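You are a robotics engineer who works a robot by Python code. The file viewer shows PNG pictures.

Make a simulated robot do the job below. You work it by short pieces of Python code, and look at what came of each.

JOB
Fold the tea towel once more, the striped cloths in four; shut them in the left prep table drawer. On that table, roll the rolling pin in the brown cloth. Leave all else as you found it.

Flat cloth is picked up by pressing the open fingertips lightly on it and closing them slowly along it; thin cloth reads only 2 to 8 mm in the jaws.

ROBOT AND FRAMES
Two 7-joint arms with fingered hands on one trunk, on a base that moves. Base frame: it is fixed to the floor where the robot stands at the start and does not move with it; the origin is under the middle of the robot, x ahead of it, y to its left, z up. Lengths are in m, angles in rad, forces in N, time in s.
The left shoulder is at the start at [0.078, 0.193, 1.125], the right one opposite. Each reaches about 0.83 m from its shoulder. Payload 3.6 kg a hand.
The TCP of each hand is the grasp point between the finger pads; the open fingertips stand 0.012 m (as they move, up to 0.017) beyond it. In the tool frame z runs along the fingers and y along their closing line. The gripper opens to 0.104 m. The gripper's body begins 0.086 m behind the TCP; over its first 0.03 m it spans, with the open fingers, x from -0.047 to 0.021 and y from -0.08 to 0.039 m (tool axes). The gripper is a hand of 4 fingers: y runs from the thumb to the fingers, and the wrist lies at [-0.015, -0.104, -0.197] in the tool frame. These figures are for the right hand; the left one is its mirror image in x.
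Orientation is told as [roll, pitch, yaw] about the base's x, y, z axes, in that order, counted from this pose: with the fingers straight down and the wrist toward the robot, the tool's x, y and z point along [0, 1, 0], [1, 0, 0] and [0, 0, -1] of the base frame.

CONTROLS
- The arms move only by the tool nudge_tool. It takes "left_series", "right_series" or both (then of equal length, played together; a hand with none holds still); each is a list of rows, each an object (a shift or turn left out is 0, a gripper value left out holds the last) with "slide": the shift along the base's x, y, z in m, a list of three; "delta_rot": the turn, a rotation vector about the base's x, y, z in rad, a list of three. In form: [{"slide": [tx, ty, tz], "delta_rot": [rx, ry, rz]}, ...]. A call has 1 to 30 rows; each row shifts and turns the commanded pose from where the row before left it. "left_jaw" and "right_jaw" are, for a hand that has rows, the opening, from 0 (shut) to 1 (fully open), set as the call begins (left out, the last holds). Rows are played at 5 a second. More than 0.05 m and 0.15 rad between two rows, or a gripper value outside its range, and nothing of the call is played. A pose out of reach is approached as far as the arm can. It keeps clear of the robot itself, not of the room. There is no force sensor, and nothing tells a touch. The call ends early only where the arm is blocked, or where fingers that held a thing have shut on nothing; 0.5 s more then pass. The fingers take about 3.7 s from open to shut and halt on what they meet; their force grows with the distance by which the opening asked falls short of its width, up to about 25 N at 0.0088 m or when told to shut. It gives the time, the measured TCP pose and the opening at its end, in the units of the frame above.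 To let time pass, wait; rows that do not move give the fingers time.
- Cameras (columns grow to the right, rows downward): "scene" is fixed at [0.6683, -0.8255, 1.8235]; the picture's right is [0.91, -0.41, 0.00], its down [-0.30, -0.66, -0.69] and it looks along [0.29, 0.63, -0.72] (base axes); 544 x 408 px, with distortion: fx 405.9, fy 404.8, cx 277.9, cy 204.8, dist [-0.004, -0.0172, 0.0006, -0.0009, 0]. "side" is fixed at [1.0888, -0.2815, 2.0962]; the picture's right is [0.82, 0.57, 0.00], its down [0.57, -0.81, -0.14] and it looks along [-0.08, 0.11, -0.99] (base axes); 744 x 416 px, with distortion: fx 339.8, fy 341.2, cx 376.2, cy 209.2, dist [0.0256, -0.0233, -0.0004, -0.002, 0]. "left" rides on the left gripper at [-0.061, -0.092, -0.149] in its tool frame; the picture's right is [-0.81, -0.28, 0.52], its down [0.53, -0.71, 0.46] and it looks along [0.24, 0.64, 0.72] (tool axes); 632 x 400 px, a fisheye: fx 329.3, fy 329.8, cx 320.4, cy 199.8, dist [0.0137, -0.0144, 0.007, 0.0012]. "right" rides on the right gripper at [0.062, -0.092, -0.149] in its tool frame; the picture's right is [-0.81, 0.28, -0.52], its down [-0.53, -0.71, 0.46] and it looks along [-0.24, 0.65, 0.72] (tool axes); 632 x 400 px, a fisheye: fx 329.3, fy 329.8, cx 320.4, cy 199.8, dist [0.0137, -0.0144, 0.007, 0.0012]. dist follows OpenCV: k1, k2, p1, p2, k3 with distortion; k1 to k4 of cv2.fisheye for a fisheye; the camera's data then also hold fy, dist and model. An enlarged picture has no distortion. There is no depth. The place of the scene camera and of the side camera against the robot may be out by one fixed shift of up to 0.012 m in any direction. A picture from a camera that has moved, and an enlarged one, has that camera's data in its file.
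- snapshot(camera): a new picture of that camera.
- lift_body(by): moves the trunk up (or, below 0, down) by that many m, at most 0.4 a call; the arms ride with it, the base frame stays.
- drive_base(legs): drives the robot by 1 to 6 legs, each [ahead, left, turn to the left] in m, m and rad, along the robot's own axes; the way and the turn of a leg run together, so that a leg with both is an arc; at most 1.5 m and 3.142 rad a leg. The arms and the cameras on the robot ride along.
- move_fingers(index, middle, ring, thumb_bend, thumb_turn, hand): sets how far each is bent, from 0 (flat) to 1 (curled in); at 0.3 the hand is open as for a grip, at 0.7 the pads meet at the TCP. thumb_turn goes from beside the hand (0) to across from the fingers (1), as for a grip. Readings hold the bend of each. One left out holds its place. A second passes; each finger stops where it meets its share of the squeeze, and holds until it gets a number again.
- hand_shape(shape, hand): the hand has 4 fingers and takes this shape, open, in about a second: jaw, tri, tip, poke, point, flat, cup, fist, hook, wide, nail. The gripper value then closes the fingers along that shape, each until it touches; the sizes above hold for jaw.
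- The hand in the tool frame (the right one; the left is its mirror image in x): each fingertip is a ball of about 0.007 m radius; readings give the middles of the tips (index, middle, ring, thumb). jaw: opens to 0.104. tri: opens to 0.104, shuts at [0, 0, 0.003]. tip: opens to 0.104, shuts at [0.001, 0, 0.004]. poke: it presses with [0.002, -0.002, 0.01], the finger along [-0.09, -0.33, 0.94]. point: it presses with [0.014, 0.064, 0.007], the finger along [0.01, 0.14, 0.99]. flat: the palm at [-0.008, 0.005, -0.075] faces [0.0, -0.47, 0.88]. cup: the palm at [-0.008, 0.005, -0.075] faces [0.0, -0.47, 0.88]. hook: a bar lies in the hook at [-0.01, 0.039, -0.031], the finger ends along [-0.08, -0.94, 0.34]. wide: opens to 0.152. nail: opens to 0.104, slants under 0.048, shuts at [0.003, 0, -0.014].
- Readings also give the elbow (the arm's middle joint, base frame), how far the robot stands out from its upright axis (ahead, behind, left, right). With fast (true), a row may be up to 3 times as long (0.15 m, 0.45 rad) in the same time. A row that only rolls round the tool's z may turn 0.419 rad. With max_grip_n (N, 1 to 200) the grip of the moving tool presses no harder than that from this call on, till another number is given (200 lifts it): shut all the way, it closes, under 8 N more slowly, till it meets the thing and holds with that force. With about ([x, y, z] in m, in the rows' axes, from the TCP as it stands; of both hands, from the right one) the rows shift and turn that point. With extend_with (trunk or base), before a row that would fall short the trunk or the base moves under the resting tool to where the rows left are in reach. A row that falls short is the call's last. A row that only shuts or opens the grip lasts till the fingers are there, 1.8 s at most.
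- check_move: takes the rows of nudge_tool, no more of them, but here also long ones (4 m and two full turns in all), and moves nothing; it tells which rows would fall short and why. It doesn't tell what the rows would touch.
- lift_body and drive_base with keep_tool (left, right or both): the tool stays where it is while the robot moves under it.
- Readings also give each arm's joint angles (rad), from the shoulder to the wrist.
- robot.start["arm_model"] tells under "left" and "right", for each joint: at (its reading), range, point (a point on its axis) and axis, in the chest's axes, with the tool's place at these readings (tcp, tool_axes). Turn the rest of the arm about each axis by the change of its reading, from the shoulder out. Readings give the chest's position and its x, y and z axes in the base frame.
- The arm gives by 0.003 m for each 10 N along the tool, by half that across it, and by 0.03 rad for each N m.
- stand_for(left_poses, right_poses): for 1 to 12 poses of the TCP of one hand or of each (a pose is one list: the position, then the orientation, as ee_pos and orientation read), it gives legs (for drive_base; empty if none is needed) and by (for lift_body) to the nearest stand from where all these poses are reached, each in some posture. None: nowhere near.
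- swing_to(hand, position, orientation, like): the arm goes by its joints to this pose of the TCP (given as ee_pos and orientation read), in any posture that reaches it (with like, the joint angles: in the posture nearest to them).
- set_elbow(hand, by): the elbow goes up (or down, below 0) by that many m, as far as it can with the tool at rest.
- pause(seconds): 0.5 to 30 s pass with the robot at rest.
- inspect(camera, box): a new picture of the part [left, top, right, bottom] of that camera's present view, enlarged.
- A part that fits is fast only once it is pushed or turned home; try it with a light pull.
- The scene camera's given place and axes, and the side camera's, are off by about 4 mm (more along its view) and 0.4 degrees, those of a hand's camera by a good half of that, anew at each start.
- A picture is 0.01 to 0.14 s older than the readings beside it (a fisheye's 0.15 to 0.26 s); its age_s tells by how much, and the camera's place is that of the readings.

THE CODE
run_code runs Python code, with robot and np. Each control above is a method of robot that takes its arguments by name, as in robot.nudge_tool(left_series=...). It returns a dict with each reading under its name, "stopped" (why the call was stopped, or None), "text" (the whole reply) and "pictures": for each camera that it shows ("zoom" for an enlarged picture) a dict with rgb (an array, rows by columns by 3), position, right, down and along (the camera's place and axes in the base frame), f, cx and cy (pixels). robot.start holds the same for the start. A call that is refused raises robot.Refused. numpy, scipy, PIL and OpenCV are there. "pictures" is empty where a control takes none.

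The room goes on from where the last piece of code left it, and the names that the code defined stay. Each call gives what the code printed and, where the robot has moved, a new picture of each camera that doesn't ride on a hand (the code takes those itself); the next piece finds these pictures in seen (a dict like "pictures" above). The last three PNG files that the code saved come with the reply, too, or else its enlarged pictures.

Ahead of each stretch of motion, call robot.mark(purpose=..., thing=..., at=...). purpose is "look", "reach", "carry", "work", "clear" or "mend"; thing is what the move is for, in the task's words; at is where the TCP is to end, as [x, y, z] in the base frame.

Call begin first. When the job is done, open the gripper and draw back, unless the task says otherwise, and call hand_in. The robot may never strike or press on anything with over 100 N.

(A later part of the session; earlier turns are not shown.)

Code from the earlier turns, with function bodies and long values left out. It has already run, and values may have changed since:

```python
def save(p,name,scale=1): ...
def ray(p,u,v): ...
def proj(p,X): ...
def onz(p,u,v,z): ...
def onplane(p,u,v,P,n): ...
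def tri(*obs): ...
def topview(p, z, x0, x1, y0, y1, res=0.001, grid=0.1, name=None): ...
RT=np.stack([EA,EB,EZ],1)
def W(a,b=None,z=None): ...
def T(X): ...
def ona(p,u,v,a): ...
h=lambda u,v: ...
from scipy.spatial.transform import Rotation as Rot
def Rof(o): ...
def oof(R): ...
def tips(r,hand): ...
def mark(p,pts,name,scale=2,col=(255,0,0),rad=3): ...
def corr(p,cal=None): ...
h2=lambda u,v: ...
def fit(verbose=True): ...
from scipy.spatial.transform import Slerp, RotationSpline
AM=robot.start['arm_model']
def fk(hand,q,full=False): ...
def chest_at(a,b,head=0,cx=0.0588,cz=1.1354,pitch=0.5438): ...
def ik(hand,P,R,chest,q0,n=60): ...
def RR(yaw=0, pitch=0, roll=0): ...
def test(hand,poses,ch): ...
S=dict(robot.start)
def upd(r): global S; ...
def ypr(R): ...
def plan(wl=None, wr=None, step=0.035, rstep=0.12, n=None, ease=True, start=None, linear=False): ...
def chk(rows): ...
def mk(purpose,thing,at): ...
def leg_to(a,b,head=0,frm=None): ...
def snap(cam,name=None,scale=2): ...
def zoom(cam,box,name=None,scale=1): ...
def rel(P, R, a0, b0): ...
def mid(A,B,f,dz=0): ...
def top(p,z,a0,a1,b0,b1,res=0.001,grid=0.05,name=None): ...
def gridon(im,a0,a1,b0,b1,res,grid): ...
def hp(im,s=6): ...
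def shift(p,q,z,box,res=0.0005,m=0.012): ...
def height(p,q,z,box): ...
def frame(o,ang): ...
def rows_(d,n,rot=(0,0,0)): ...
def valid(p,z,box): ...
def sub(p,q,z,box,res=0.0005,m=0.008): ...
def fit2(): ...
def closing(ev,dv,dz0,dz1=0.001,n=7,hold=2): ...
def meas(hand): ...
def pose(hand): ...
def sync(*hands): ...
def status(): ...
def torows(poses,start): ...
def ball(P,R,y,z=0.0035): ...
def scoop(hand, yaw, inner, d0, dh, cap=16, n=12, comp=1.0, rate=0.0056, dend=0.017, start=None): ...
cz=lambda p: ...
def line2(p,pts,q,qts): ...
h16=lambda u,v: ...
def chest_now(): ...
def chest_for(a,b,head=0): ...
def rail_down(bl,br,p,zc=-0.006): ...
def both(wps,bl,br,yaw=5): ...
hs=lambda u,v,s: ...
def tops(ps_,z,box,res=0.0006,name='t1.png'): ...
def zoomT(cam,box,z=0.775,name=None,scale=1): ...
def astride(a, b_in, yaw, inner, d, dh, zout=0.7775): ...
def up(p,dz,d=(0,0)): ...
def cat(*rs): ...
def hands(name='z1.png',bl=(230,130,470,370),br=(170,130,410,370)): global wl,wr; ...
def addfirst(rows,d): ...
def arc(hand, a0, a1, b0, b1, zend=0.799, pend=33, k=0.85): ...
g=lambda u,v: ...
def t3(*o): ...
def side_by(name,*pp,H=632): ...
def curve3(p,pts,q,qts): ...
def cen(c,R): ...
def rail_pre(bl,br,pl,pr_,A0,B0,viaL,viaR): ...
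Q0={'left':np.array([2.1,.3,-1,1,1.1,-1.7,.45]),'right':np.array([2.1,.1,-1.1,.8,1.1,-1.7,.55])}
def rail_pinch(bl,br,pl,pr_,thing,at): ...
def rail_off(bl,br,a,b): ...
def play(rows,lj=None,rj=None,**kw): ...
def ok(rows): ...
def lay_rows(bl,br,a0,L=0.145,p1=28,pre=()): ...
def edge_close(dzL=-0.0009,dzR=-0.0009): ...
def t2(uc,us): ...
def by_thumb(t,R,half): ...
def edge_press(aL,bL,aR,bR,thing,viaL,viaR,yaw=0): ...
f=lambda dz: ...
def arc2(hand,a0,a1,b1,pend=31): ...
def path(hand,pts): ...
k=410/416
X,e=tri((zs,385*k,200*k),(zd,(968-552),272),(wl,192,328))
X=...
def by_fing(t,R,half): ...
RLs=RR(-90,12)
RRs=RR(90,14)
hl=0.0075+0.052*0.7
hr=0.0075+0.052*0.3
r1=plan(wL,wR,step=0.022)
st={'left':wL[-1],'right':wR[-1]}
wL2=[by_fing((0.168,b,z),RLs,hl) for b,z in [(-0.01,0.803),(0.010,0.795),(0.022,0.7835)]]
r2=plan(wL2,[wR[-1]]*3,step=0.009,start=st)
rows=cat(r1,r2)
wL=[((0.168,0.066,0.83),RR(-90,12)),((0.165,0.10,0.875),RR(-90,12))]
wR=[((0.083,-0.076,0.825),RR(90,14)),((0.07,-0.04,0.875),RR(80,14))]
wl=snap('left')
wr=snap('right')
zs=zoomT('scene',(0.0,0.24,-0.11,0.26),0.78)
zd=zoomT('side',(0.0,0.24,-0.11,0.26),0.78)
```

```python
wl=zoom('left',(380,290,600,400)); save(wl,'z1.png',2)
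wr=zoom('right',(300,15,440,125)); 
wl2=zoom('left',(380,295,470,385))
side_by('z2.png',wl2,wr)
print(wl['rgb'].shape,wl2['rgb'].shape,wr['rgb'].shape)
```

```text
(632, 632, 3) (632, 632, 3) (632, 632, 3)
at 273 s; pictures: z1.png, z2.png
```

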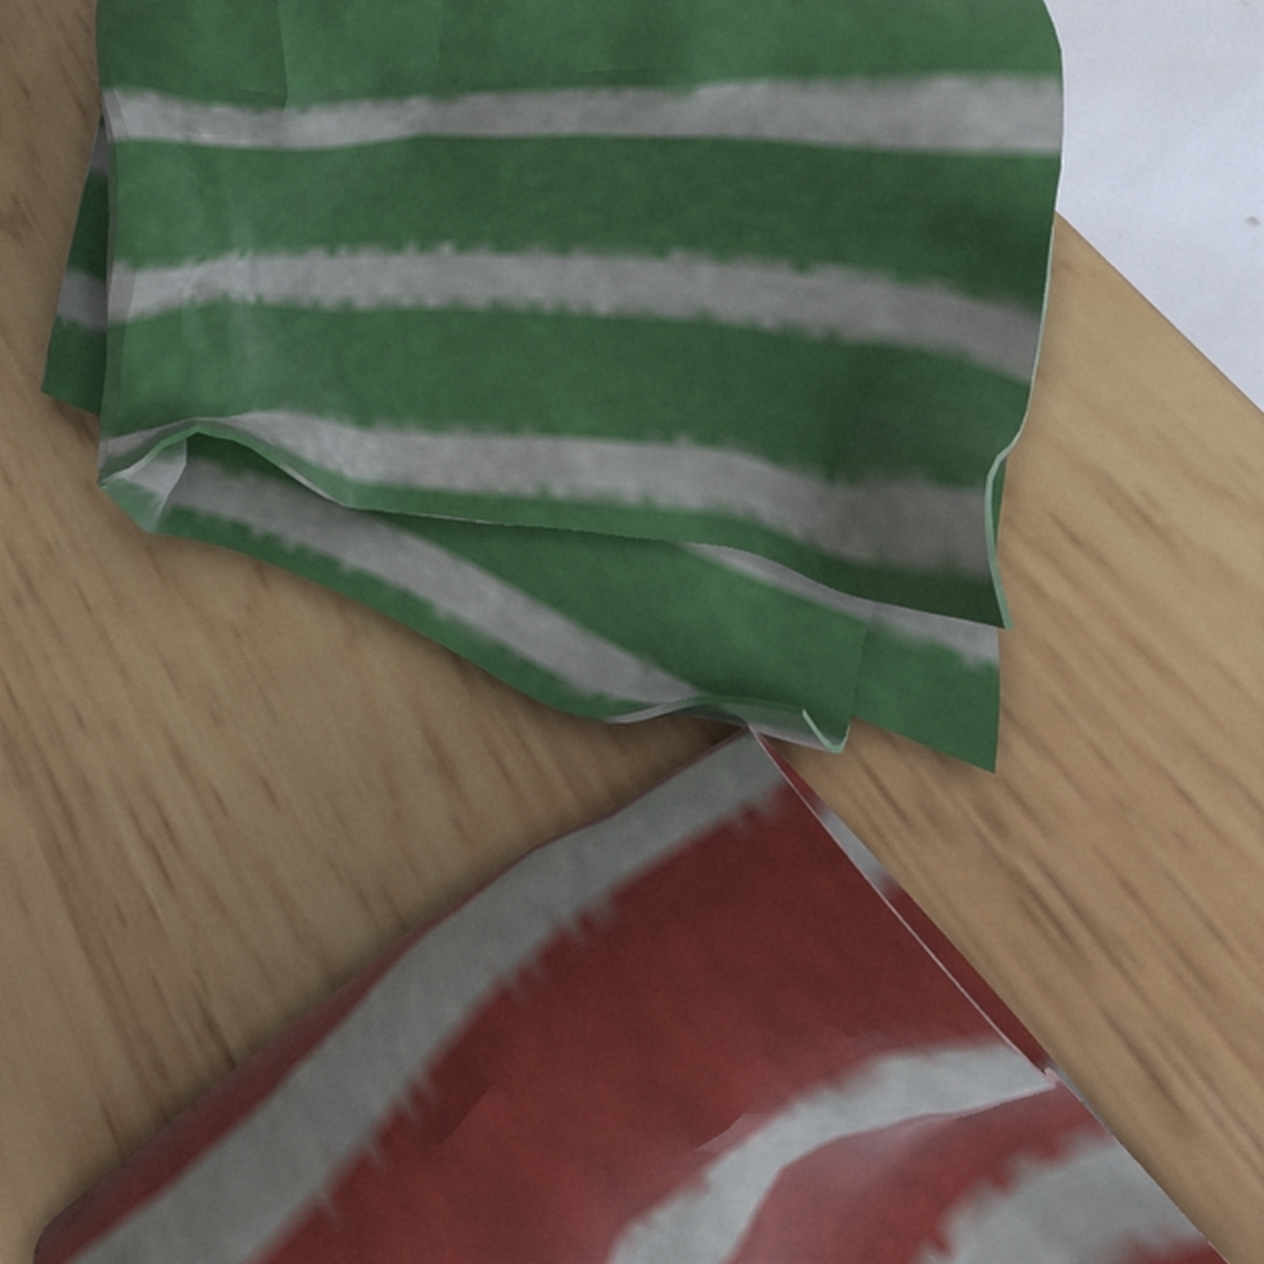

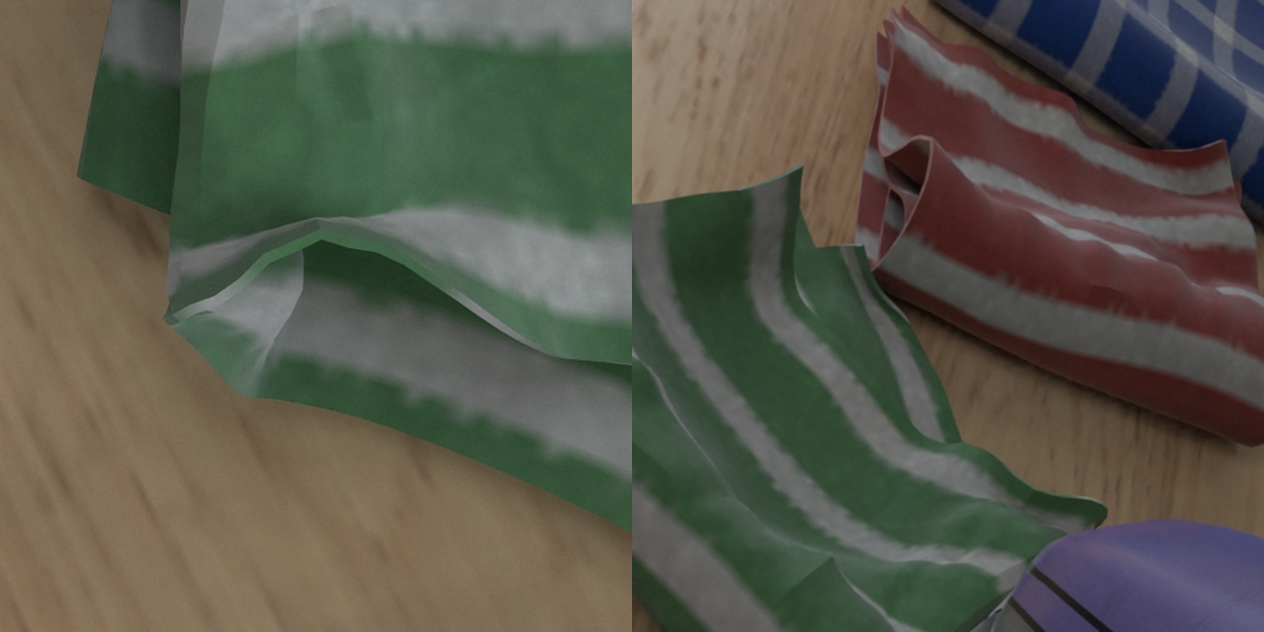

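```python
print(np.round(AM['left']['range'],2)); print(np.round(AM['right']['range'],2)); print(Q0)
def ch(a,b,dz=0,head=0):
    c,R=chest_for(a,b,head); return c+np.array([0,0,dz]),R
def test2(hand,poses,chh,q=None):
    q=np.array(S[hand+'_joint angles']) if q is None else q
    for P,R in poses:
        q,e,m,el=ik(hand,W(P),R,chh,q); print('  ',hand,np.round(P,2),ypr(R),'err %.3f marg %.2f'%(e,m),np.round(q,2),np.round(el,2),'wrist',np.round(np.array(P)+RT.T@R@np.array([0,-0.104,-0.197]),2))
    return q
for (a,b,dz) in [(-0.55,0.05,-0.15),(-0.55,0.15,-0.15),(-0.52,0.1,-0.2)]:
    print(a,b,dz)
    for yaw,roll in [(-90,55),(-90,70),(90,-55)]:
        test2('left',[((x,0.254,0.677),RR(yaw,0,roll)) for x in (-0.08,0.02,-0.12,-0.25)],ch(a,b,dz),None if yaw<0 else Q0['left'])
```

```text
[[-1.15  2.97]
 [-0.4   2.57]
 [-2.57  2.57]
 [ 0.03  2.51]
 [-2.86  2.86]
 [-2.01  2.01]
 [-3.    3.  ]]
[[-1.15  2.97]
 [-0.4   2.57]
 [-2.57  2.57]
 [ 0.03  2.51]
 [-2.86  2.86]
 [-2.01  2.01]
 [-3.    3.  ]]
{'left': array([ 2.1 ,  0.3 , -1.  ,  1.  ,  1.1 , -1.7 ,  0.45]), 'right': array([ 2.1 ,  0.1 , -1.1 ,  0.8 ,  1.1 , -1.7 ,  0.55])}
-0.55 0.05 -0.15
   left [-0.08  0.25  0.68] [-90.   0.  55.] err 0.000 marg 0.83 [ 0.74  1.05 -1.24  1.68  0.84  0.09 -1.08] [-0.42  0.5   0.97] wrist [-0.24  0.36  0.79]
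   left [0.02 0.25 0.68] [-90.   0.  55.] err 0.000 marg 0.92 [ 1.18  0.86 -1.64  1.31  0.54  0.23 -0.55] [-0.33  0.46  0.98] wrist [-0.14  0.36  0.79]
   left [-0.12  0.25  0.68] [-90.   0.  55.] err 0.000 marg 0.71 [ 0.44  1.07 -0.96  1.8   0.55  0.04 -0.91] [-0.47  0.5   0.96] wrist [-0.28  0.36  0.79]
   left [-0.25  0.25  0.68] [-90.   0.  55.] err 0.000 marg 0.46 [-0.34  1.04 -0.39  2.05  0.44  0.07 -1.08] [-0.59  0.5   0.97] wrist [-0.41  0.36  0.79]
   left [-0.08  0.25  0.68] [-90.   0.  70.] err 0.000 marg 0.92 [ 0.37  0.91 -0.83  1.6   0.41  0.26 -1.03] [-0.47  0.47  0.92] wrist [-0.27  0.36  0.74]
   left [0.02 0.25 0.68] [-90.   0.  70.] err 0.000 marg 1.19 [ 0.79  0.78 -1.12  1.24  0.32  0.34 -0.77] [-0.38  0.44  0.92] wrist [-0.17  0.36  0.74]
   left [-0.12  0.25  0.68] [-90.   0.  70.] err 0.000 marg 0.81 [ 0.18  0.92 -0.69  1.7   0.39  0.25 -1.09] [-0.51  0.48  0.92] wrist [-0.31  0.36  0.74]
   left [-0.25  0.25  0.68] [-90.   0.  70.] err 0.000 marg 0.60 [-0.37  0.92 -0.41  1.91  0.42  0.36 -1.33] [-0.61  0.48  0.95] wrist [-0.44  0.36  0.74]
   left [-0.08  0.25  0.68] [ 90.   0. -55.] err 0.000 marg 0.44 [ 0.16  0.04 -0.32  1.67 -1.05 -1.13  2.52] [-0.52  0.24  0.81] wrist [-0.24  0.15  0.79]
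   left [0.02 0.25 0.68] [ 90.   0. -55.] err 0.000 marg 0.34 [ 0.46 -0.06 -0.22  1.31 -1.07 -1.02  2.5 ] [-0.43  0.22  0.82] wrist [-0.14  0.15  0.79]
   left [-0.12  0.25  0.68] [ 90.   0. -55.] err 0.000 marg 0.37 [ 0.01 -0.03 -0.26  1.78 -1.14 -1.05  2.49] [-0.57  0.22  0.82] wrist [-0.28  0.15  0.79]
   left [-0.25  0.25  0.68] [ 90.   0. -55.] err 0.000 marg 0.32 [-0.39  0.02 -0.32  2.01 -1.31 -1.02  2.68] [-0.68  0.24  0.86] wrist [-0.41  0.15  0.79]
-0.55 0.15 -0.15
   left [-0.08  0.25  0.68] [-90.   0.  55.] err 0.000 marg 0.75 [ 0.59  0.81 -1.03  1.76  0.2  -0.2  -0.62] [-0.42  0.55  0.91] wrist [-0.24  0.36  0.79]
   left [0.02 0.25 0.68] [-90.   0.  55.] err 0.000 marg 1.09 [ 1.02  0.69 -1.37  1.39  0.46 -0.04 -0.63] [-0.33  0.52  0.94] wrist [-0.14  0.36  0.79]
   left [-0.12  0.25  0.68] [-90.   0.  55.] err 0.000 marg 0.64 [ 0.4   0.82 -0.89  1.87  0.17 -0.24 -0.69] [-0.46  0.55  0.9 ] wrist [-0.28  0.36  0.79]
   left [-0.25  0.25  0.68] [-90.   0.  55.] err 0.000 marg 0.38 [-0.16  0.81 -0.61  2.13 -0.16 -0.22 -0.66] [-0.59  0.56  0.91] wrist [-0.41  0.36  0.79]
   left [-0.08  0.25  0.68] [-90.   0.  70.] err 0.000 marg 0.84 [ 0.31  0.64 -0.72  1.67 -0.22  0.02 -0.63] [-0.48  0.51  0.87] wrist [-0.27  0.36  0.74]
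   left [0.02 0.25 0.68] [-90.   0.  70.] err 0.000 marg 0.97 [ 0.67  0.57 -0.92  1.32 -0.14  0.11 -0.53] [-0.39  0.49  0.88] wrist [-0.17  0.36  0.74]
   left [-0.12  0.25  0.68] [-90.   0.  70.] err 0.000 marg 0.74 [ 0.16  0.65 -0.64  1.77 -0.24  0.01 -0.68] [-0.52  0.52  0.87] wrist [-0.31  0.36  0.74]
   left [-0.25  0.25  0.68] [-90.   0.  70.] err 0.000 marg 0.52 [-0.34  0.58 -0.42  1.99 -0.36  0.11 -0.83] [-0.64  0.5   0.89] wrist [-0.44  0.36  0.74]
   left [-0.08  0.25  0.68] [ 90.   0. -55.] err 0.000 marg 0.32 [ 0.25 -0.08 -0.54  1.52 -1.17 -1.31  2.64] [-0.49  0.3   0.82] wrist [-0.24  0.15  0.79]
   left [0.02 0.25 0.68] [ 90.   0. -55.] err 0.000 marg 0.25 [ 0.56 -0.15 -0.45  1.13 -1.11 -1.21  2.69] [-0.4   0.28  0.84] wrist [-0.14  0.15  0.79]
   left [-0.12  0.25  0.68] [ 90.   0. -55.] err 0.000 marg 0.30 [ 0.12 -0.1  -0.52  1.62 -1.25 -1.28  2.63] [-0.54  0.3   0.82] wrist [-0.28  0.15  0.79]
   left [-0.25  0.25  0.68] [ 90.   0. -55.] err 0.000 marg 0.24 [-0.24 -0.02 -0.63  1.85 -1.43 -1.32  2.76] [-0.65  0.32  0.84] wrist [-0.41  0.15  0.79]
-0.52 0.1 -0.2
   left [-0.08  0.25  0.68] [-90.   0.  55.] err 0.000 marg 0.52 [ 0.53  1.05 -0.97  1.99  0.19 -0.2  -0.51] [-0.42  0.55  0.91] wrist [-0.24  0.36  0.79]
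   left [0.02 0.25 0.68] [-90.   0.  55.] err 0.000 marg 0.86 [ 1.04  0.94 -1.38  1.66  0.5  -0.08 -0.61] [-0.33  0.52  0.93] wrist [-0.14  0.36  0.79]
   left [-0.12  0.25  0.68] [-90.   0.  55.] err 0.000 marg 0.42 [ 0.28  1.07 -0.79  2.1   0.13 -0.22 -0.54] [-0.46  0.55  0.91] wrist [-0.28  0.36  0.79]
   left [-0.25  0.25  0.68] [-90.   0.  55.] err 0.000 marg 0.19 [-0.48  1.   -0.34  2.33 -0.29 -0.16 -0.44] [-0.58  0.55  0.93] wrist [-0.41  0.36  0.79]
   left [-0.08  0.25  0.68] [-90.   0.  70.] err 0.000 marg 0.60 [ 0.16  0.86 -0.6   1.92 -0.26 -0.01 -0.48] [-0.48  0.52  0.86] wrist [-0.27  0.36  0.74]
   left [0.02 0.25 0.68] [-90.   0.  70.] err 0.000 marg 0.90 [ 0.61  0.81 -0.89  1.61 -0.17  0.04 -0.39] [-0.39  0.5   0.86] wrist [-0.17  0.36  0.74]
   left [-0.12  0.25  0.68] [-90.   0.  70.] err 0.000 marg 0.51 [-0.02  0.85 -0.49  2.01 -0.29 -0.   -0.52] [-0.52  0.52  0.86] wrist [-0.31  0.36  0.74]
   left [-0.25  0.25  0.68] [-90.   0.  70.] err 0.000 marg 0.33 [-0.6   0.7  -0.19  2.19 -0.41  0.16 -0.7 ] [-0.65  0.49  0.9 ] wrist [-0.44  0.36  0.74]
   left [-0.08  0.25  0.68] [ 90.   0. -55.] err 0.000 marg 0.40 [ 0.1  -0.01 -0.46  1.87 -1.11 -1.31  2.43] [-0.51  0.28  0.76] wrist [-0.24  0.15  0.79]
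   left [0.02 0.25 0.68] [ 90.   0. -55.] err 0.000 marg 0.33 [ 0.39 -0.08 -0.37  1.56 -1.04 -1.24  2.41] [-0.42  0.26  0.77] wrist [-0.14  0.15  0.79]
   left [-0.12  0.25  0.68] [ 90.   0. -55.] err 0.000 marg 0.36 [-0.04 -0.04 -0.44  1.97 -1.19 -1.26  2.43] [-0.55  0.27  0.77] wrist [-0.28  0.15  0.79]
   left [-0.25  0.25  0.68] [ 90.   0. -55.] err 0.000 marg 0.36 [-0.43  0.06 -0.56  2.16 -1.4  -1.26  2.64] [-0.67  0.3   0.82] wrist [-0.41  0.15  0.79]
at 273 s; pictures: none, as the robot has not moved
```

```python
wr=snap('right'); ps=snap('scene'); pd=snap('side')
side_by('z1.png',wr,ps,H=600)
for (a,b,dz) in [(-0.58,0.15,-0.15),(-0.58,0.15,-0.2)]:
    print(a,b,dz)
    test2('left',[((-0.11,0.30,0.72),RR(-90,0,r_)) for r_ in (0,20,40,50,60,70)]+[((x,0.254,0.677),RR(-90,0,80)) for x in (-0.08,0.02,-0.12,-0.25)],ch(a,b,dz))
print(T(onz(wr,(1010-948)/1.5,105/1.5,0)))
```

```text
-0.58 0.15 -0.15
   left [-0.11  0.3   0.72] [-90.   0.   0.] err 0.000 marg 0.90 [ 1.14  0.76 -1.14  1.39  1.7  -1.1  -1.19] [-0.35  0.53  0.98] wrist [-0.11  0.4   0.92]
   left [-0.11  0.3   0.72] [-90.   0.  20.] err 0.000 marg 0.82 [ 0.95  0.9  -1.05  1.7   1.44 -0.79 -1.18] [-0.39  0.57  0.97] wrist [-0.18  0.4   0.91]
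   left [-0.11  0.3   0.72] [-90.   0.  40.] err 0.000 marg 0.65 [ 0.76  0.98 -1.01  1.86  1.07 -0.44 -1.11] [-0.44  0.59  0.96] wrist [-0.24  0.4   0.87]
   left [-0.11  0.3   0.72] [-90.   0.  50.] err 0.000 marg 0.63 [ 0.62  0.97 -0.94  1.88  0.8  -0.29 -1.04] [-0.46  0.59  0.95] wrist [-0.26  0.4   0.85]
   left [-0.11  0.3   0.72] [-90.   0.  60.] err 0.000 marg 0.64 [ 0.44  0.92 -0.81  1.87  0.55 -0.16 -1.02] [-0.49  0.58  0.93] wrist [-0.28  0.4   0.82]
   left [-0.11  0.3   0.72] [-90.   0.  70.] err 0.000 marg 0.70 [ 0.3   0.83 -0.69  1.82  0.36  0.   -1.06] [-0.51  0.56  0.9 ] wrist [-0.3   0.4   0.79]
   left [-0.08  0.25  0.68] [-90.   0.  80.] err 0.000 marg 0.96 [ 0.36  0.55 -0.72  1.48  0.19  0.24 -1.17] [-0.5   0.49  0.85] wrist [-0.27  0.36  0.71]
   left [0.02 0.25 0.68] [-90.   0.  80.] err 0.000 marg 0.86 [ 0.72  0.46 -0.91  1.07  0.19  0.35 -1.  ] [-0.4   0.46  0.87] wrist [-0.17  0.36  0.71]
   left [-0.12  0.25  0.68] [-90.   0.  80.] err 0.000 marg 0.92 [ 0.21  0.57 -0.64  1.59  0.16  0.23 -1.21] [-0.53  0.49  0.85] wrist [-0.31  0.36  0.71]
   left [-0.25  0.25  0.68] [-90.   0.  80.] err 0.000 marg 0.68 [-0.22  0.56 -0.48  1.83  0.08  0.3  -1.34] [-0.65  0.5   0.87] wrist [-0.44  0.36  0.71]
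-0.58 0.15 -0.2
   left [-0.11  0.3   0.72] [-90.   0.   0.] err 0.000 marg 0.86 [ 1.23  0.81 -1.15  1.5   1.73 -1.15 -1.1 ] [-0.34  0.55  0.95] wrist [-0.11  0.4   0.92]
   left [-0.11  0.3   0.72] [-90.   0.  20.] err 0.000 marg 0.71 [ 1.05  0.96 -1.07  1.8   1.46 -0.85 -1.08] [-0.39  0.58  0.94] wrist [-0.18  0.4   0.91]
   left [-0.11  0.3   0.72] [-90.   0.  40.] err 0.000 marg 0.53 [ 0.85  1.05 -1.03  1.98  1.06 -0.52 -0.99] [-0.43  0.6   0.94] wrist [-0.24  0.4   0.87]
   left [-0.11  0.3   0.72] [-90.   0.  50.] err 0.000 marg 0.49 [ 0.7   1.06 -0.95  2.02  0.76 -0.38 -0.9 ] [-0.45  0.6   0.92] wrist [-0.26  0.4   0.85]
   left [-0.11  0.3   0.72] [-90.   0.  60.] err 0.000 marg 0.49 [ 0.5   1.01 -0.81  2.02  0.46 -0.26 -0.83] [-0.48  0.59  0.9 ] wrist [-0.28  0.4   0.82]
   left [-0.11  0.3   0.72] [-90.   0.  70.] err 0.000 marg 0.53 [ 0.31  0.92 -0.65  1.98  0.23 -0.12 -0.85] [-0.51  0.58  0.87] wrist [-0.3   0.4   0.79]
   left [-0.08  0.25  0.68] [-90.   0.  80.] err 0.000 marg 0.83 [ 0.32  0.61 -0.65  1.69  0.03  0.08 -0.98] [-0.51  0.51  0.81] wrist [-0.27  0.36  0.71]
   left [0.02 0.25 0.68] [-90.   0.  80.] err 0.000 marg 0.95 [ 0.69  0.54 -0.85  1.32  0.08  0.18 -0.87] [-0.41  0.48  0.83] wrist [-0.17  0.36  0.71]
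   left [-0.12  0.25  0.68] [-90.   0.  80.] err 0.000 marg 0.71 [ 0.17  0.62 -0.58  1.8   0.    0.07 -1.02] [-0.54  0.51  0.81] wrist [-0.31  0.36  0.71]
   left [-0.25  0.25  0.68] [-90.   0.  80.] err 0.000 marg 0.47 [-0.31  0.58 -0.39  2.04 -0.1   0.17 -1.15] [-0.67  0.5   0.84] wrist [-0.44  0.36  0.71]
[-0.799   0.4153  0.    ]
at 273 s; pictures: z1.png
```

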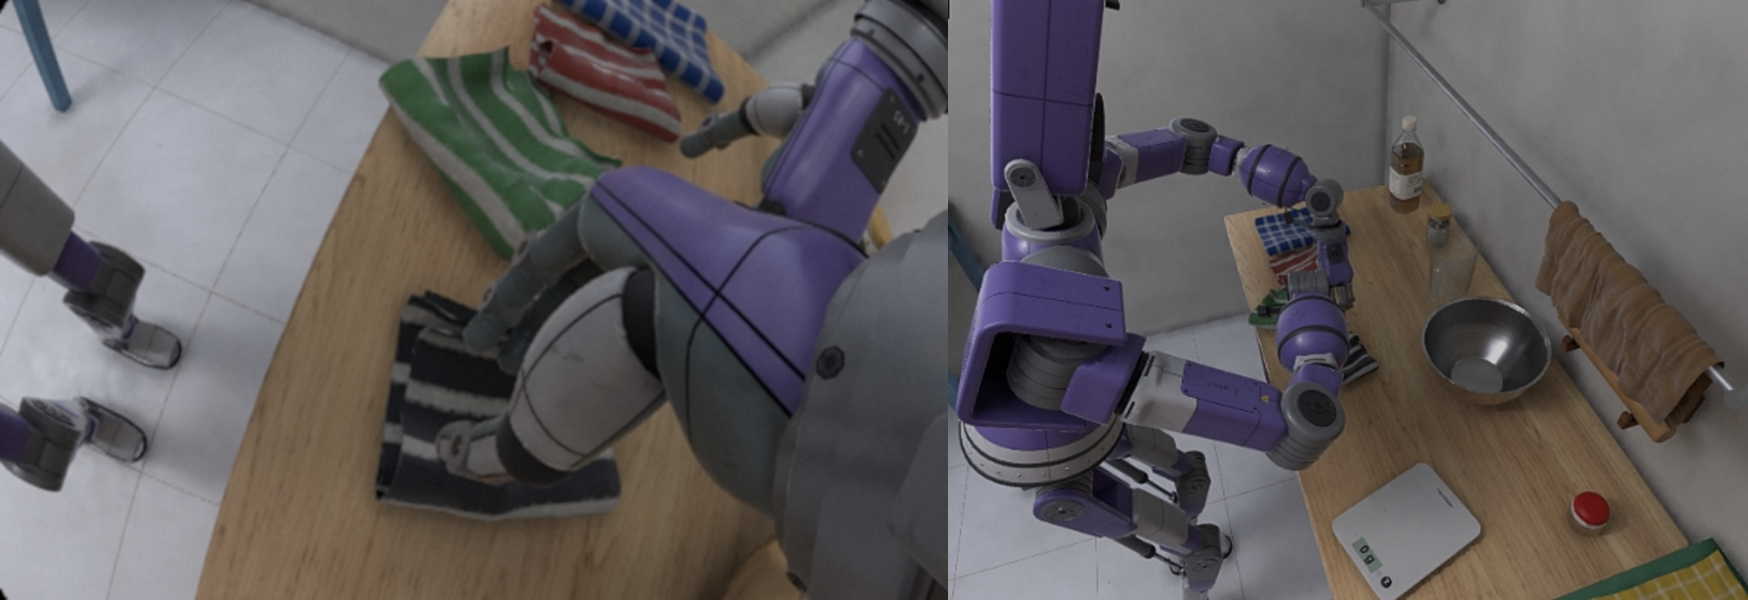

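```python
def chk(hand,poses,a0,b0,dz=0,step=0.05,rstep=0.2,show=420):
    w=[]
    for P,R in poses:
        P2,R2=rel(np.array(P,float),R,a0,b0); P2[2]-=dz; w.append((P2,R2))
    st=pose(hand); out=[]
    for P,R in w:
        n=max(1,int(np.ceil(max(np.linalg.norm(P-st[0])/0.12,Rot.from_matrix(R@st[1].T).magnitude()/0.4))))
        sl=Slerp([0,1],Rot.from_matrix([st[1],R]))
        out+=[(st[0]+(P-st[0])*k/n,sl(k/n).as_matrix()) for k in range(1,n+1)]; st=(P,R)
    rows=torows(out,pose(hand))
    t=robot.check_move(**{hand+'_series':rows})['text']; print(a0,b0,dz,len(rows),t[:show].replace('\n',' '))
for a0,b0 in [(-0.55,-0.05),(-0.55,0.05),(-0.58,0.15),(-0.6,0.22)]:
    chk('left',[((x,0.254,0.677),RR(-90,0,80)) for x in (-0.08,0.02,-0.25)]+[((-0.30,0.30,0.80),RR(-60,0,30)),((-0.1,0.3,0.85),RR(0,-25))],a0,b0,-0.15)
```

```text
-0.55 -0.05 -0.15 14 every row is in reach left fingertips at the last pose, as now bent (base frame): [[1.037, 0.21, 1.015], [1.04, 0.227, 1.015], [1.04, 0.244, 1.019], [0.958, 0.224, 0.979]]
-0.55 0.05 -0.15 14 left hand would fall short: row 11, 12, 13 (row 11: joint 4 at its end (1 is at the shoulder); short by 0.038 m and 0.262 rad; another posture of the arm reaches the last pose; with extend_with the robot looks for a place from which the rows are in reach) left fingertips at the last pose, as now bent (base frame): [[1.028, 0.111, 1.015], [1.031, 0.127, 1.015], [1.031, 0.144, 1.019], [0.949, 0.124, 0.979]]
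-0.58 0.15 -0.15 14 left hand would fall short: row 11, 12, 13 (row 11: joint 4 at its end (1 is at the shoulder); short by 0.045 m and 0.332 rad; another posture of the arm reaches the last pose; with extend_with the robot looks for a place from which the rows are in reach) left fingertips at the last pose, as now bent (base frame): [[1.049, 0.008, 1.015], [1.051, 0.025, 1.015], [1.051, 0.042, 1.019], [0.969, 0.022, 0.979]]
-0.6 0.22 -0.15 14 left hand would fall short: row 4, 5, 6, 7, 11, 12, 13, 14 (row 4: the arm would meet the other arm; short by 0.046 m and 0.367 rad; the last pose is in reach with the trunk moved by -0.05 m; with extend_with the robot looks for a place from which the rows are in reach) left fingertips at the last pose, as now bent (base frame): [[1.062, -0.063, 1.015], [1.064, -0.047, 1.015], [1.064, -0.03, 1.019], [0.983, -0.05, 0.
at 273 s; pictures: scene, side
```

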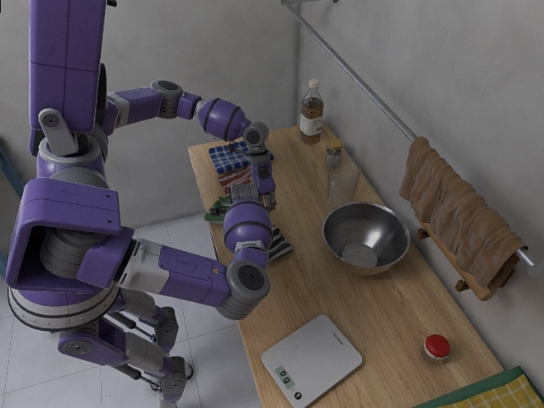

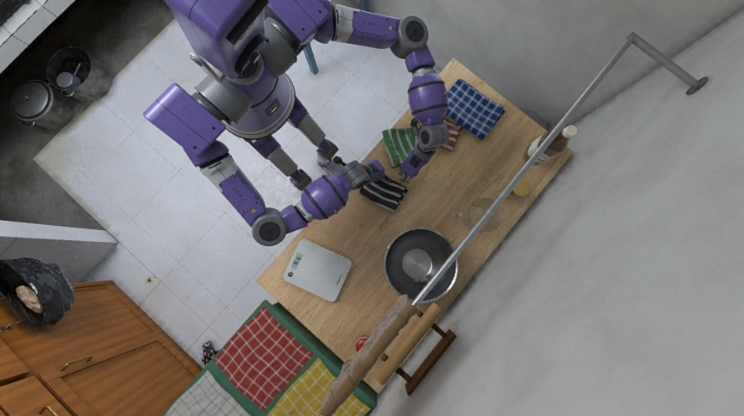

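```python
mk('reach','left prep table drawer',(-0.08,0.254,0.677))
r=upd(robot.drive_base(legs=[leg_to(-0.56,0.12)])); sync(); status()
if not r['stopped']:
    r=upd(robot.lift_body(by=-0.11)); sync(); status()
wl=snap('left'); wr=snap('right'); side_by('z1.png',wl,wr,H=600)
print(S['stands out'])
```

```text
left [-0.0899  0.3155  0.8754] [-90.4  12.4  -0.2] dev mm [0. 0. 0.] w 0.0728 q [ 1.37  0.83 -1.45  1.46  1.66 -1.07 -1.06] tips y [43, 44, 44, -45]
right [-0.1853  0.1759  0.8753] [79.8 14.3  0.1] dev mm [0. 0. 0.] w 0.0316 q [ 1.28  0.35 -1.49  1.73  1.05 -1.14 -0.04] tips y [23, 24, 23, -24]
base [-0.5551  0.1188] -0.012 chest z 1.281 t 275.4
left [-0.0895  0.3154  0.7658] [-90.4  12.3  -0.1] dev mm [0. 0. 0.] w 0.0728 q [ 1.18  0.82 -0.86  1.67  1.37 -1.35 -0.98] tips y [43, 44, 44, -45]
right [-0.1843  0.1758  0.7667] [79.7 14.5  0.1] dev mm [0. 0. 0.] w 0.0316 q [ 1.23  0.32 -1.19  1.89  0.84 -1.43 -0.09] tips y [23, 24, 23, -24]
base [-0.5553  0.119 ] -0.012 chest z 1.1642 t 277.3
[0.53, 0.26, 0.48, 0.33]
at 277 s; pictures: scene, side, z1.png
```

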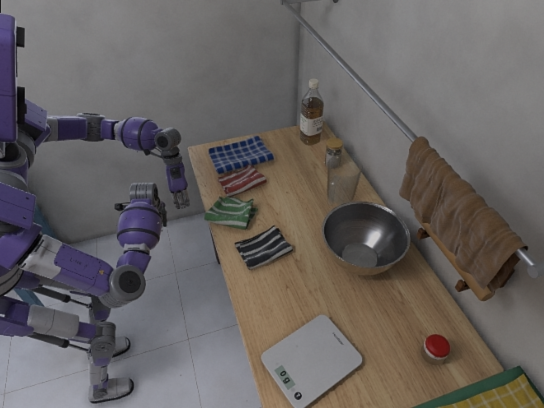

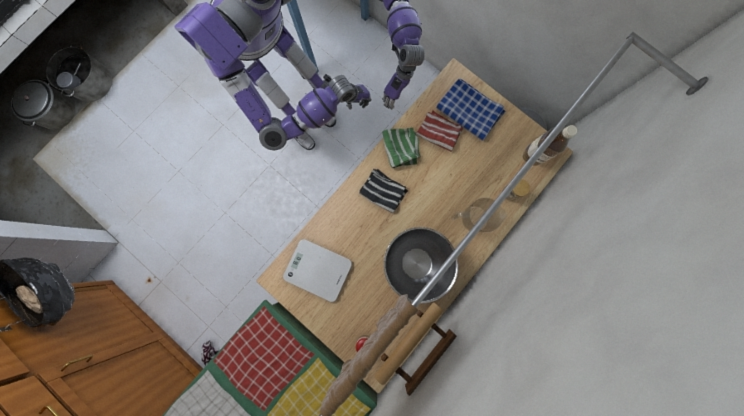

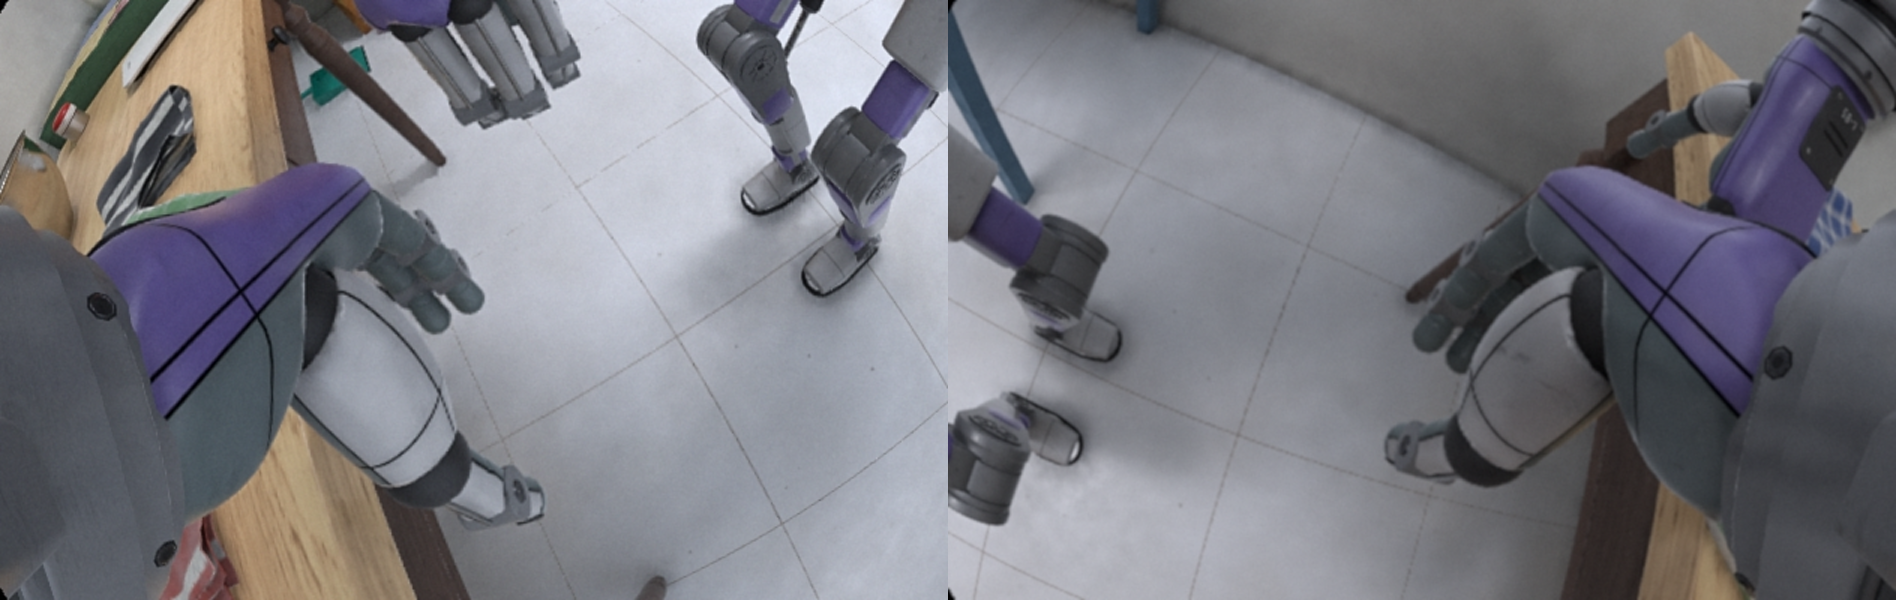

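```python
wL=[((-0.095,0.30,0.72),RR(-90,6,40)),((-0.06,0.254,0.677),RR(-90,0,80))]
wR=[((-0.13,0.06,0.82),RR(45,-3)),((-0.04,-0.035,0.86),RR(5,-20))]
rows=plan(wL,wR); print(len(rows['left']))
if ok(rows):
    r=play(rows,lj=0.55,rj=0.8); status()
    wl=snap('left'); wr=snap('right'); side_by('z1.png',wl,wr,H=600)
    z=zoom('left',(250,150,450,350),'z2.png')
```

```text
15
left [-0.0605  0.2538  0.6767] [-90.   -0.1  80. ] dev mm [-0.5 -0.2 -0.3] w 0.0567 q [ 0.51  0.63 -0.76  1.45  0.37  0.39 -1.33] tips y [34, 36, 36, -36]
right [-0.041  -0.0354  0.8579] [  5.1 -19.9  -0.1] dev mm [-1.  -0.4 -2.1] w 0.084 q [ 0.78  0.73 -0.59  2.24  0.11 -1.21  0.81] tips y [49, 48, 49, -50]
base [-0.5553  0.119 ] -0.012 chest z 1.1648 t 280.7
at 281 s; pictures: scene, side, z1.png, z2.png
```

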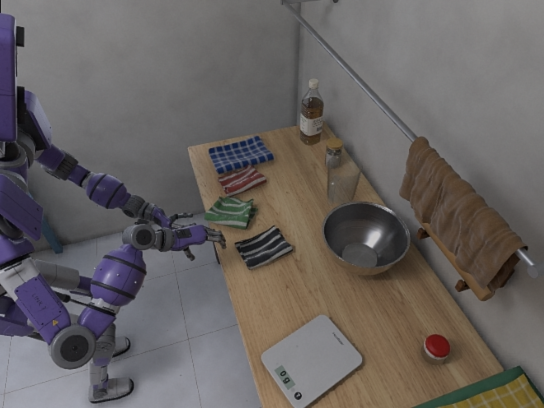

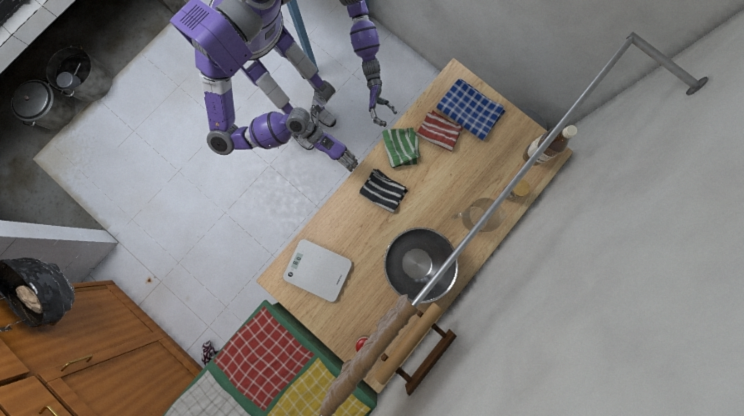

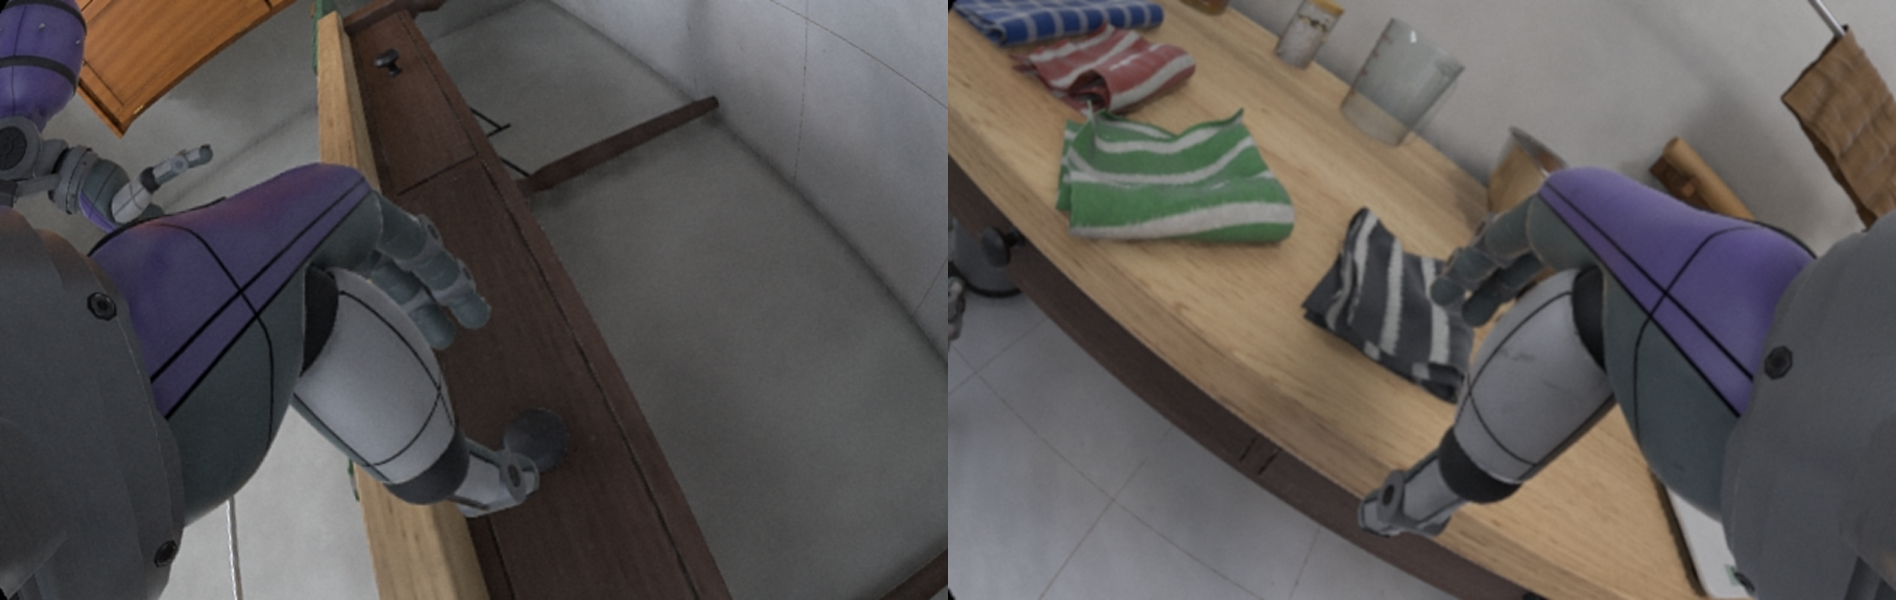

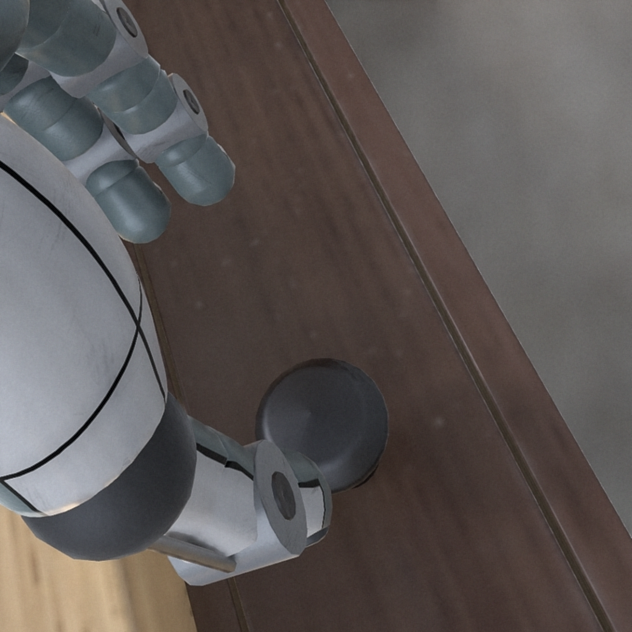

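```python
zl=z; zr=zoom('right',(5,130,65,190)); zk=zoom('left',(235,15,285,65))
def gam(im,g=0.6): return (255*(im/255.)**g).astype(np.uint8)
side_by('z1.png',gam(zl['rgb']),gam(zr['rgb']),gam(zk['rgb']))
```

```text
at 281 s; pictures: z1.png
```

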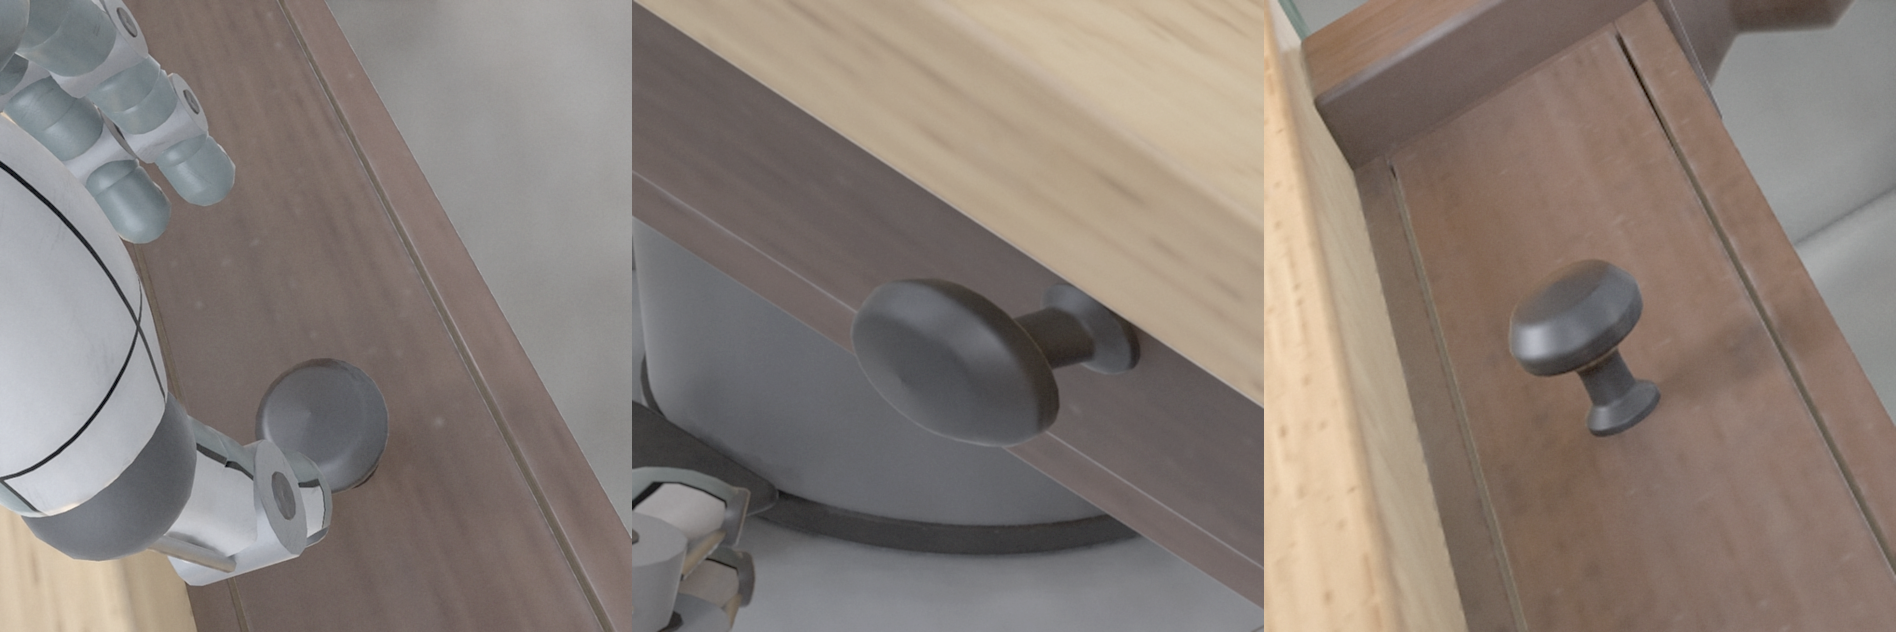

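```python
X,e=tri((zl,322,424),(zr,956-632,362)); K=T(X); print('head centre',K,e)
d=np.linalg.norm(X-zl['position']); print('dia',132/zl['f']*d)
d=np.linalg.norm(X-zr['position']); print('dia',225/zr['f']*d)
# stem foot: on the axis
EB=RT[:,1]
for nm,uv in [('apex',(905-632,380)),('foot',(1092-632,326)),('head back',(1000-632,345))]:
    print(nm,T(onplane(zr,*uv,X,EB)),T(onz(zr,*uv,K[2])))
for uv in [(285,5),(420,262),(590,605),(150,275),(238,610),(330,5),(632,540)]:
    print(uv,ona(zl,*uv,0.045))
```

```text
head centre [0.0178 0.2485 0.6782] [0.0002, 0.0002]
dia 0.036718994009269534
dia 0.06953765185910364
apex [0.0098 0.2485 0.677 ] [0.009  0.2476 0.6782]
foot [0.0422 0.2485 0.6769] [0.0412 0.2475 0.6782]
head back [0.0253 0.2485 0.679 ] [0.026  0.2493 0.6782]
(285, 5) [0.045  0.0728 0.6355]
(420, 262) [0.045  0.203  0.6351]
(590, 605) [0.045  0.3065 0.637 ]
(150, 275) [0.045  0.1625 0.7207]
(238, 610) [0.045  0.2756 0.7228]
(330, 5) [0.045  0.0844 0.6199]
(632, 540) [0.045  0.2971 0.6205]
at 281 s; pictures: none, as the robot has not moved
```

```python
print([np.round(ona(zl,*uv,0.019),4) for uv in [(328,358),(388,425),(256,420),(340,491)]])
G=((0.0255,0.2485,0.676),RR(-90,0,80))
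rows=plan([((-0.015,0.249,0.676),RR(-90,0,80)),G],None,step=0.018)
mk('reach','left prep table drawer',G[0])
if ok(rows):
    r=play(rows); status()
    r=play({'left':rows_((0,0,0),1)},lj=0,max_grip_n=200); status()
    hands('z1.png',br=(0,110,110,220)); print(S['left_fingertips'])
```

```text
[array([0.019 , 0.2318, 0.6703]), array([0.019 , 0.2558, 0.6624]), array([0.019 , 0.2394, 0.6952]), array([0.019 , 0.2662, 0.6803])]
left [0.02   0.2472 0.6751] [-90.5  -0.1  80.1] dev mm [-5.5 -1.3 -0.9] w 0.0567 q [ 0.8   0.54 -0.91  1.17  0.32  0.43 -1.16] tips y [34, 35, 36, -36]
right [-0.0421 -0.035   0.8584] [  5.3 -20.   -0.2] dev mm [-2.1 -0.  -1.6] w 0.084 q [ 0.78  0.73 -0.59  2.24  0.11 -1.21  0.81] tips y [49, 48, 49, -50]
base [-0.5555  0.119 ] -0.011 chest z 1.1648 t 282.7
left [0.0214 0.2484 0.6742] [-90.4   0.   80.2] dev mm [-4.1 -0.1 -1.8] w 0.0239 q [ 0.8   0.54 -0.91  1.16  0.31  0.44 -1.16] tips y [9, 21, 11, -24]
right [-0.0417 -0.0349  0.8583] [  5.3 -20.   -0.2] dev mm [-1.7  0.1 -1.7] w 0.084 q [ 0.78  0.73 -0.59  2.24  0.11 -1.21  0.81] tips y [49, 48, 49, -50]
base [-0.5553  0.1191] -0.011 chest z 1.1648 t 285.2
[[-0.0056, 0.0089, 0.0054], [0.0113, 0.0209, 0.0023], [0.027, 0.0111, -0.0012], [0.0001, -0.024, 0.0013]]
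at 285 s; pictures: scene, side, z1.png
```

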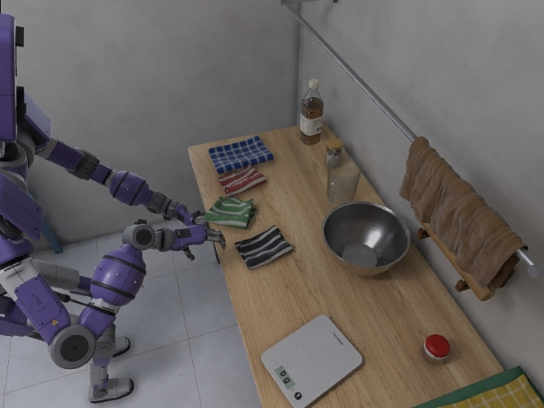

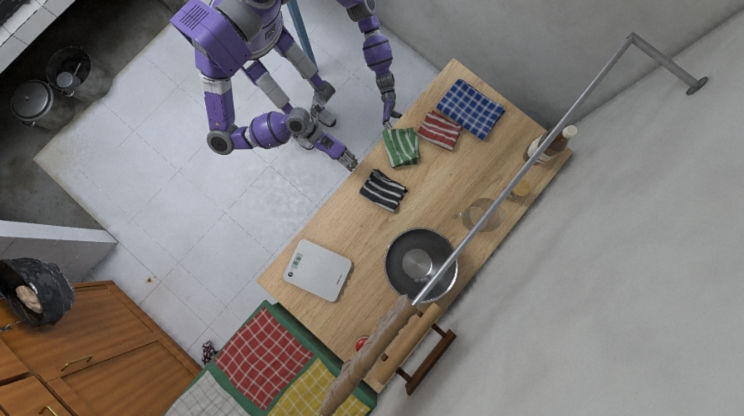

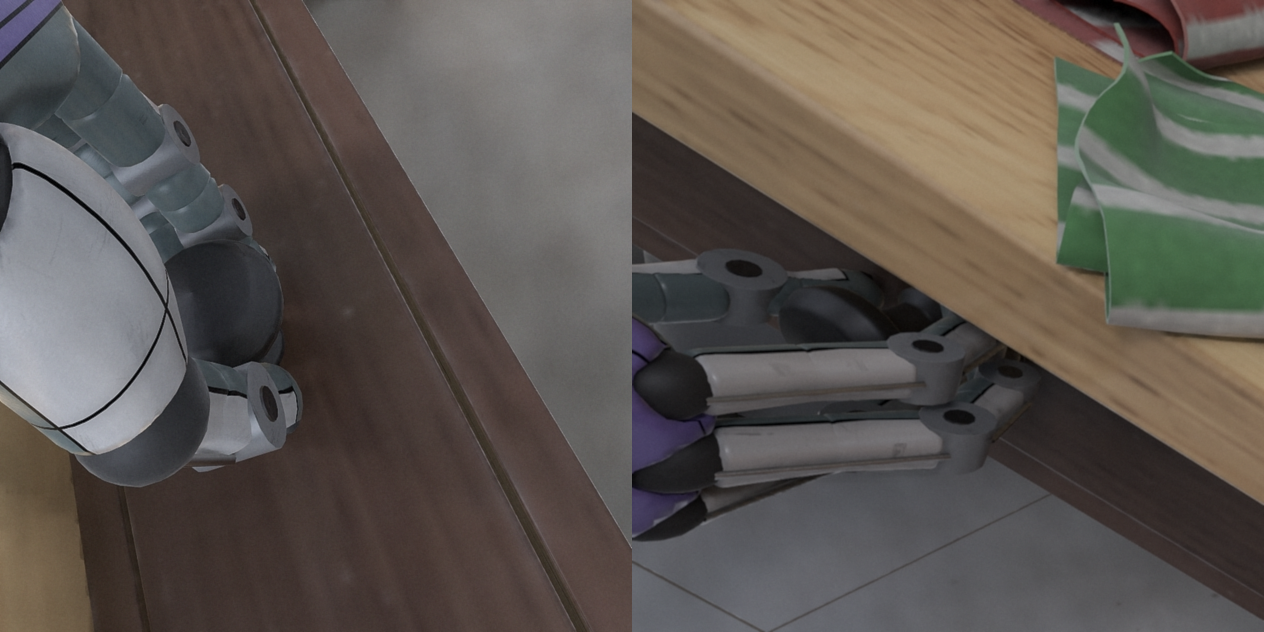

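```python
mk('work','left prep table drawer',(-0.245,0.2485,0.676))
rl=rows_((-0.006,0,0),1)+rows_((-0.016,0,0),2)+rows_((-0.012,0,0),1)+rows_((-0.14,0,0),8)+rows_((-0.02,0,0),2)
if ok({'left':rl}):
    r=play({'left':rl}); status()
    zs=zoomT('scene',(-0.25,0.1,-0.03,0.55),0.7); zd=zoomT('side',(-0.25,0.1,-0.03,0.55),0.7); side_by('z2.png',zs,zd,H=600)
    wl=snap('left'); wr=snap('right'); side_by('z1.png',wl,wr,H=600)
```

```text
left [-0.1591  0.2506  0.6751] [-90.   -0.2  80.2] dev mm [ 9.4  2.1 -0.9] w 0.0208 q [ 0.19  0.65 -0.63  1.64  0.35  0.44 -1.48] tips y [12, 21, 12, -23]
right [-0.0403 -0.035   0.8573] [  5.3 -19.9  -0.2] dev mm [-0.3  0.  -2.7] w 0.084 q [ 0.78  0.73 -0.59  2.24  0.11 -1.21  0.81] tips y [49, 48, 49, -50]
base [-0.5553  0.119 ] -0.012 chest z 1.1646 t 288.5
at 288 s; pictures: scene, side, z2.png, z1.png
```

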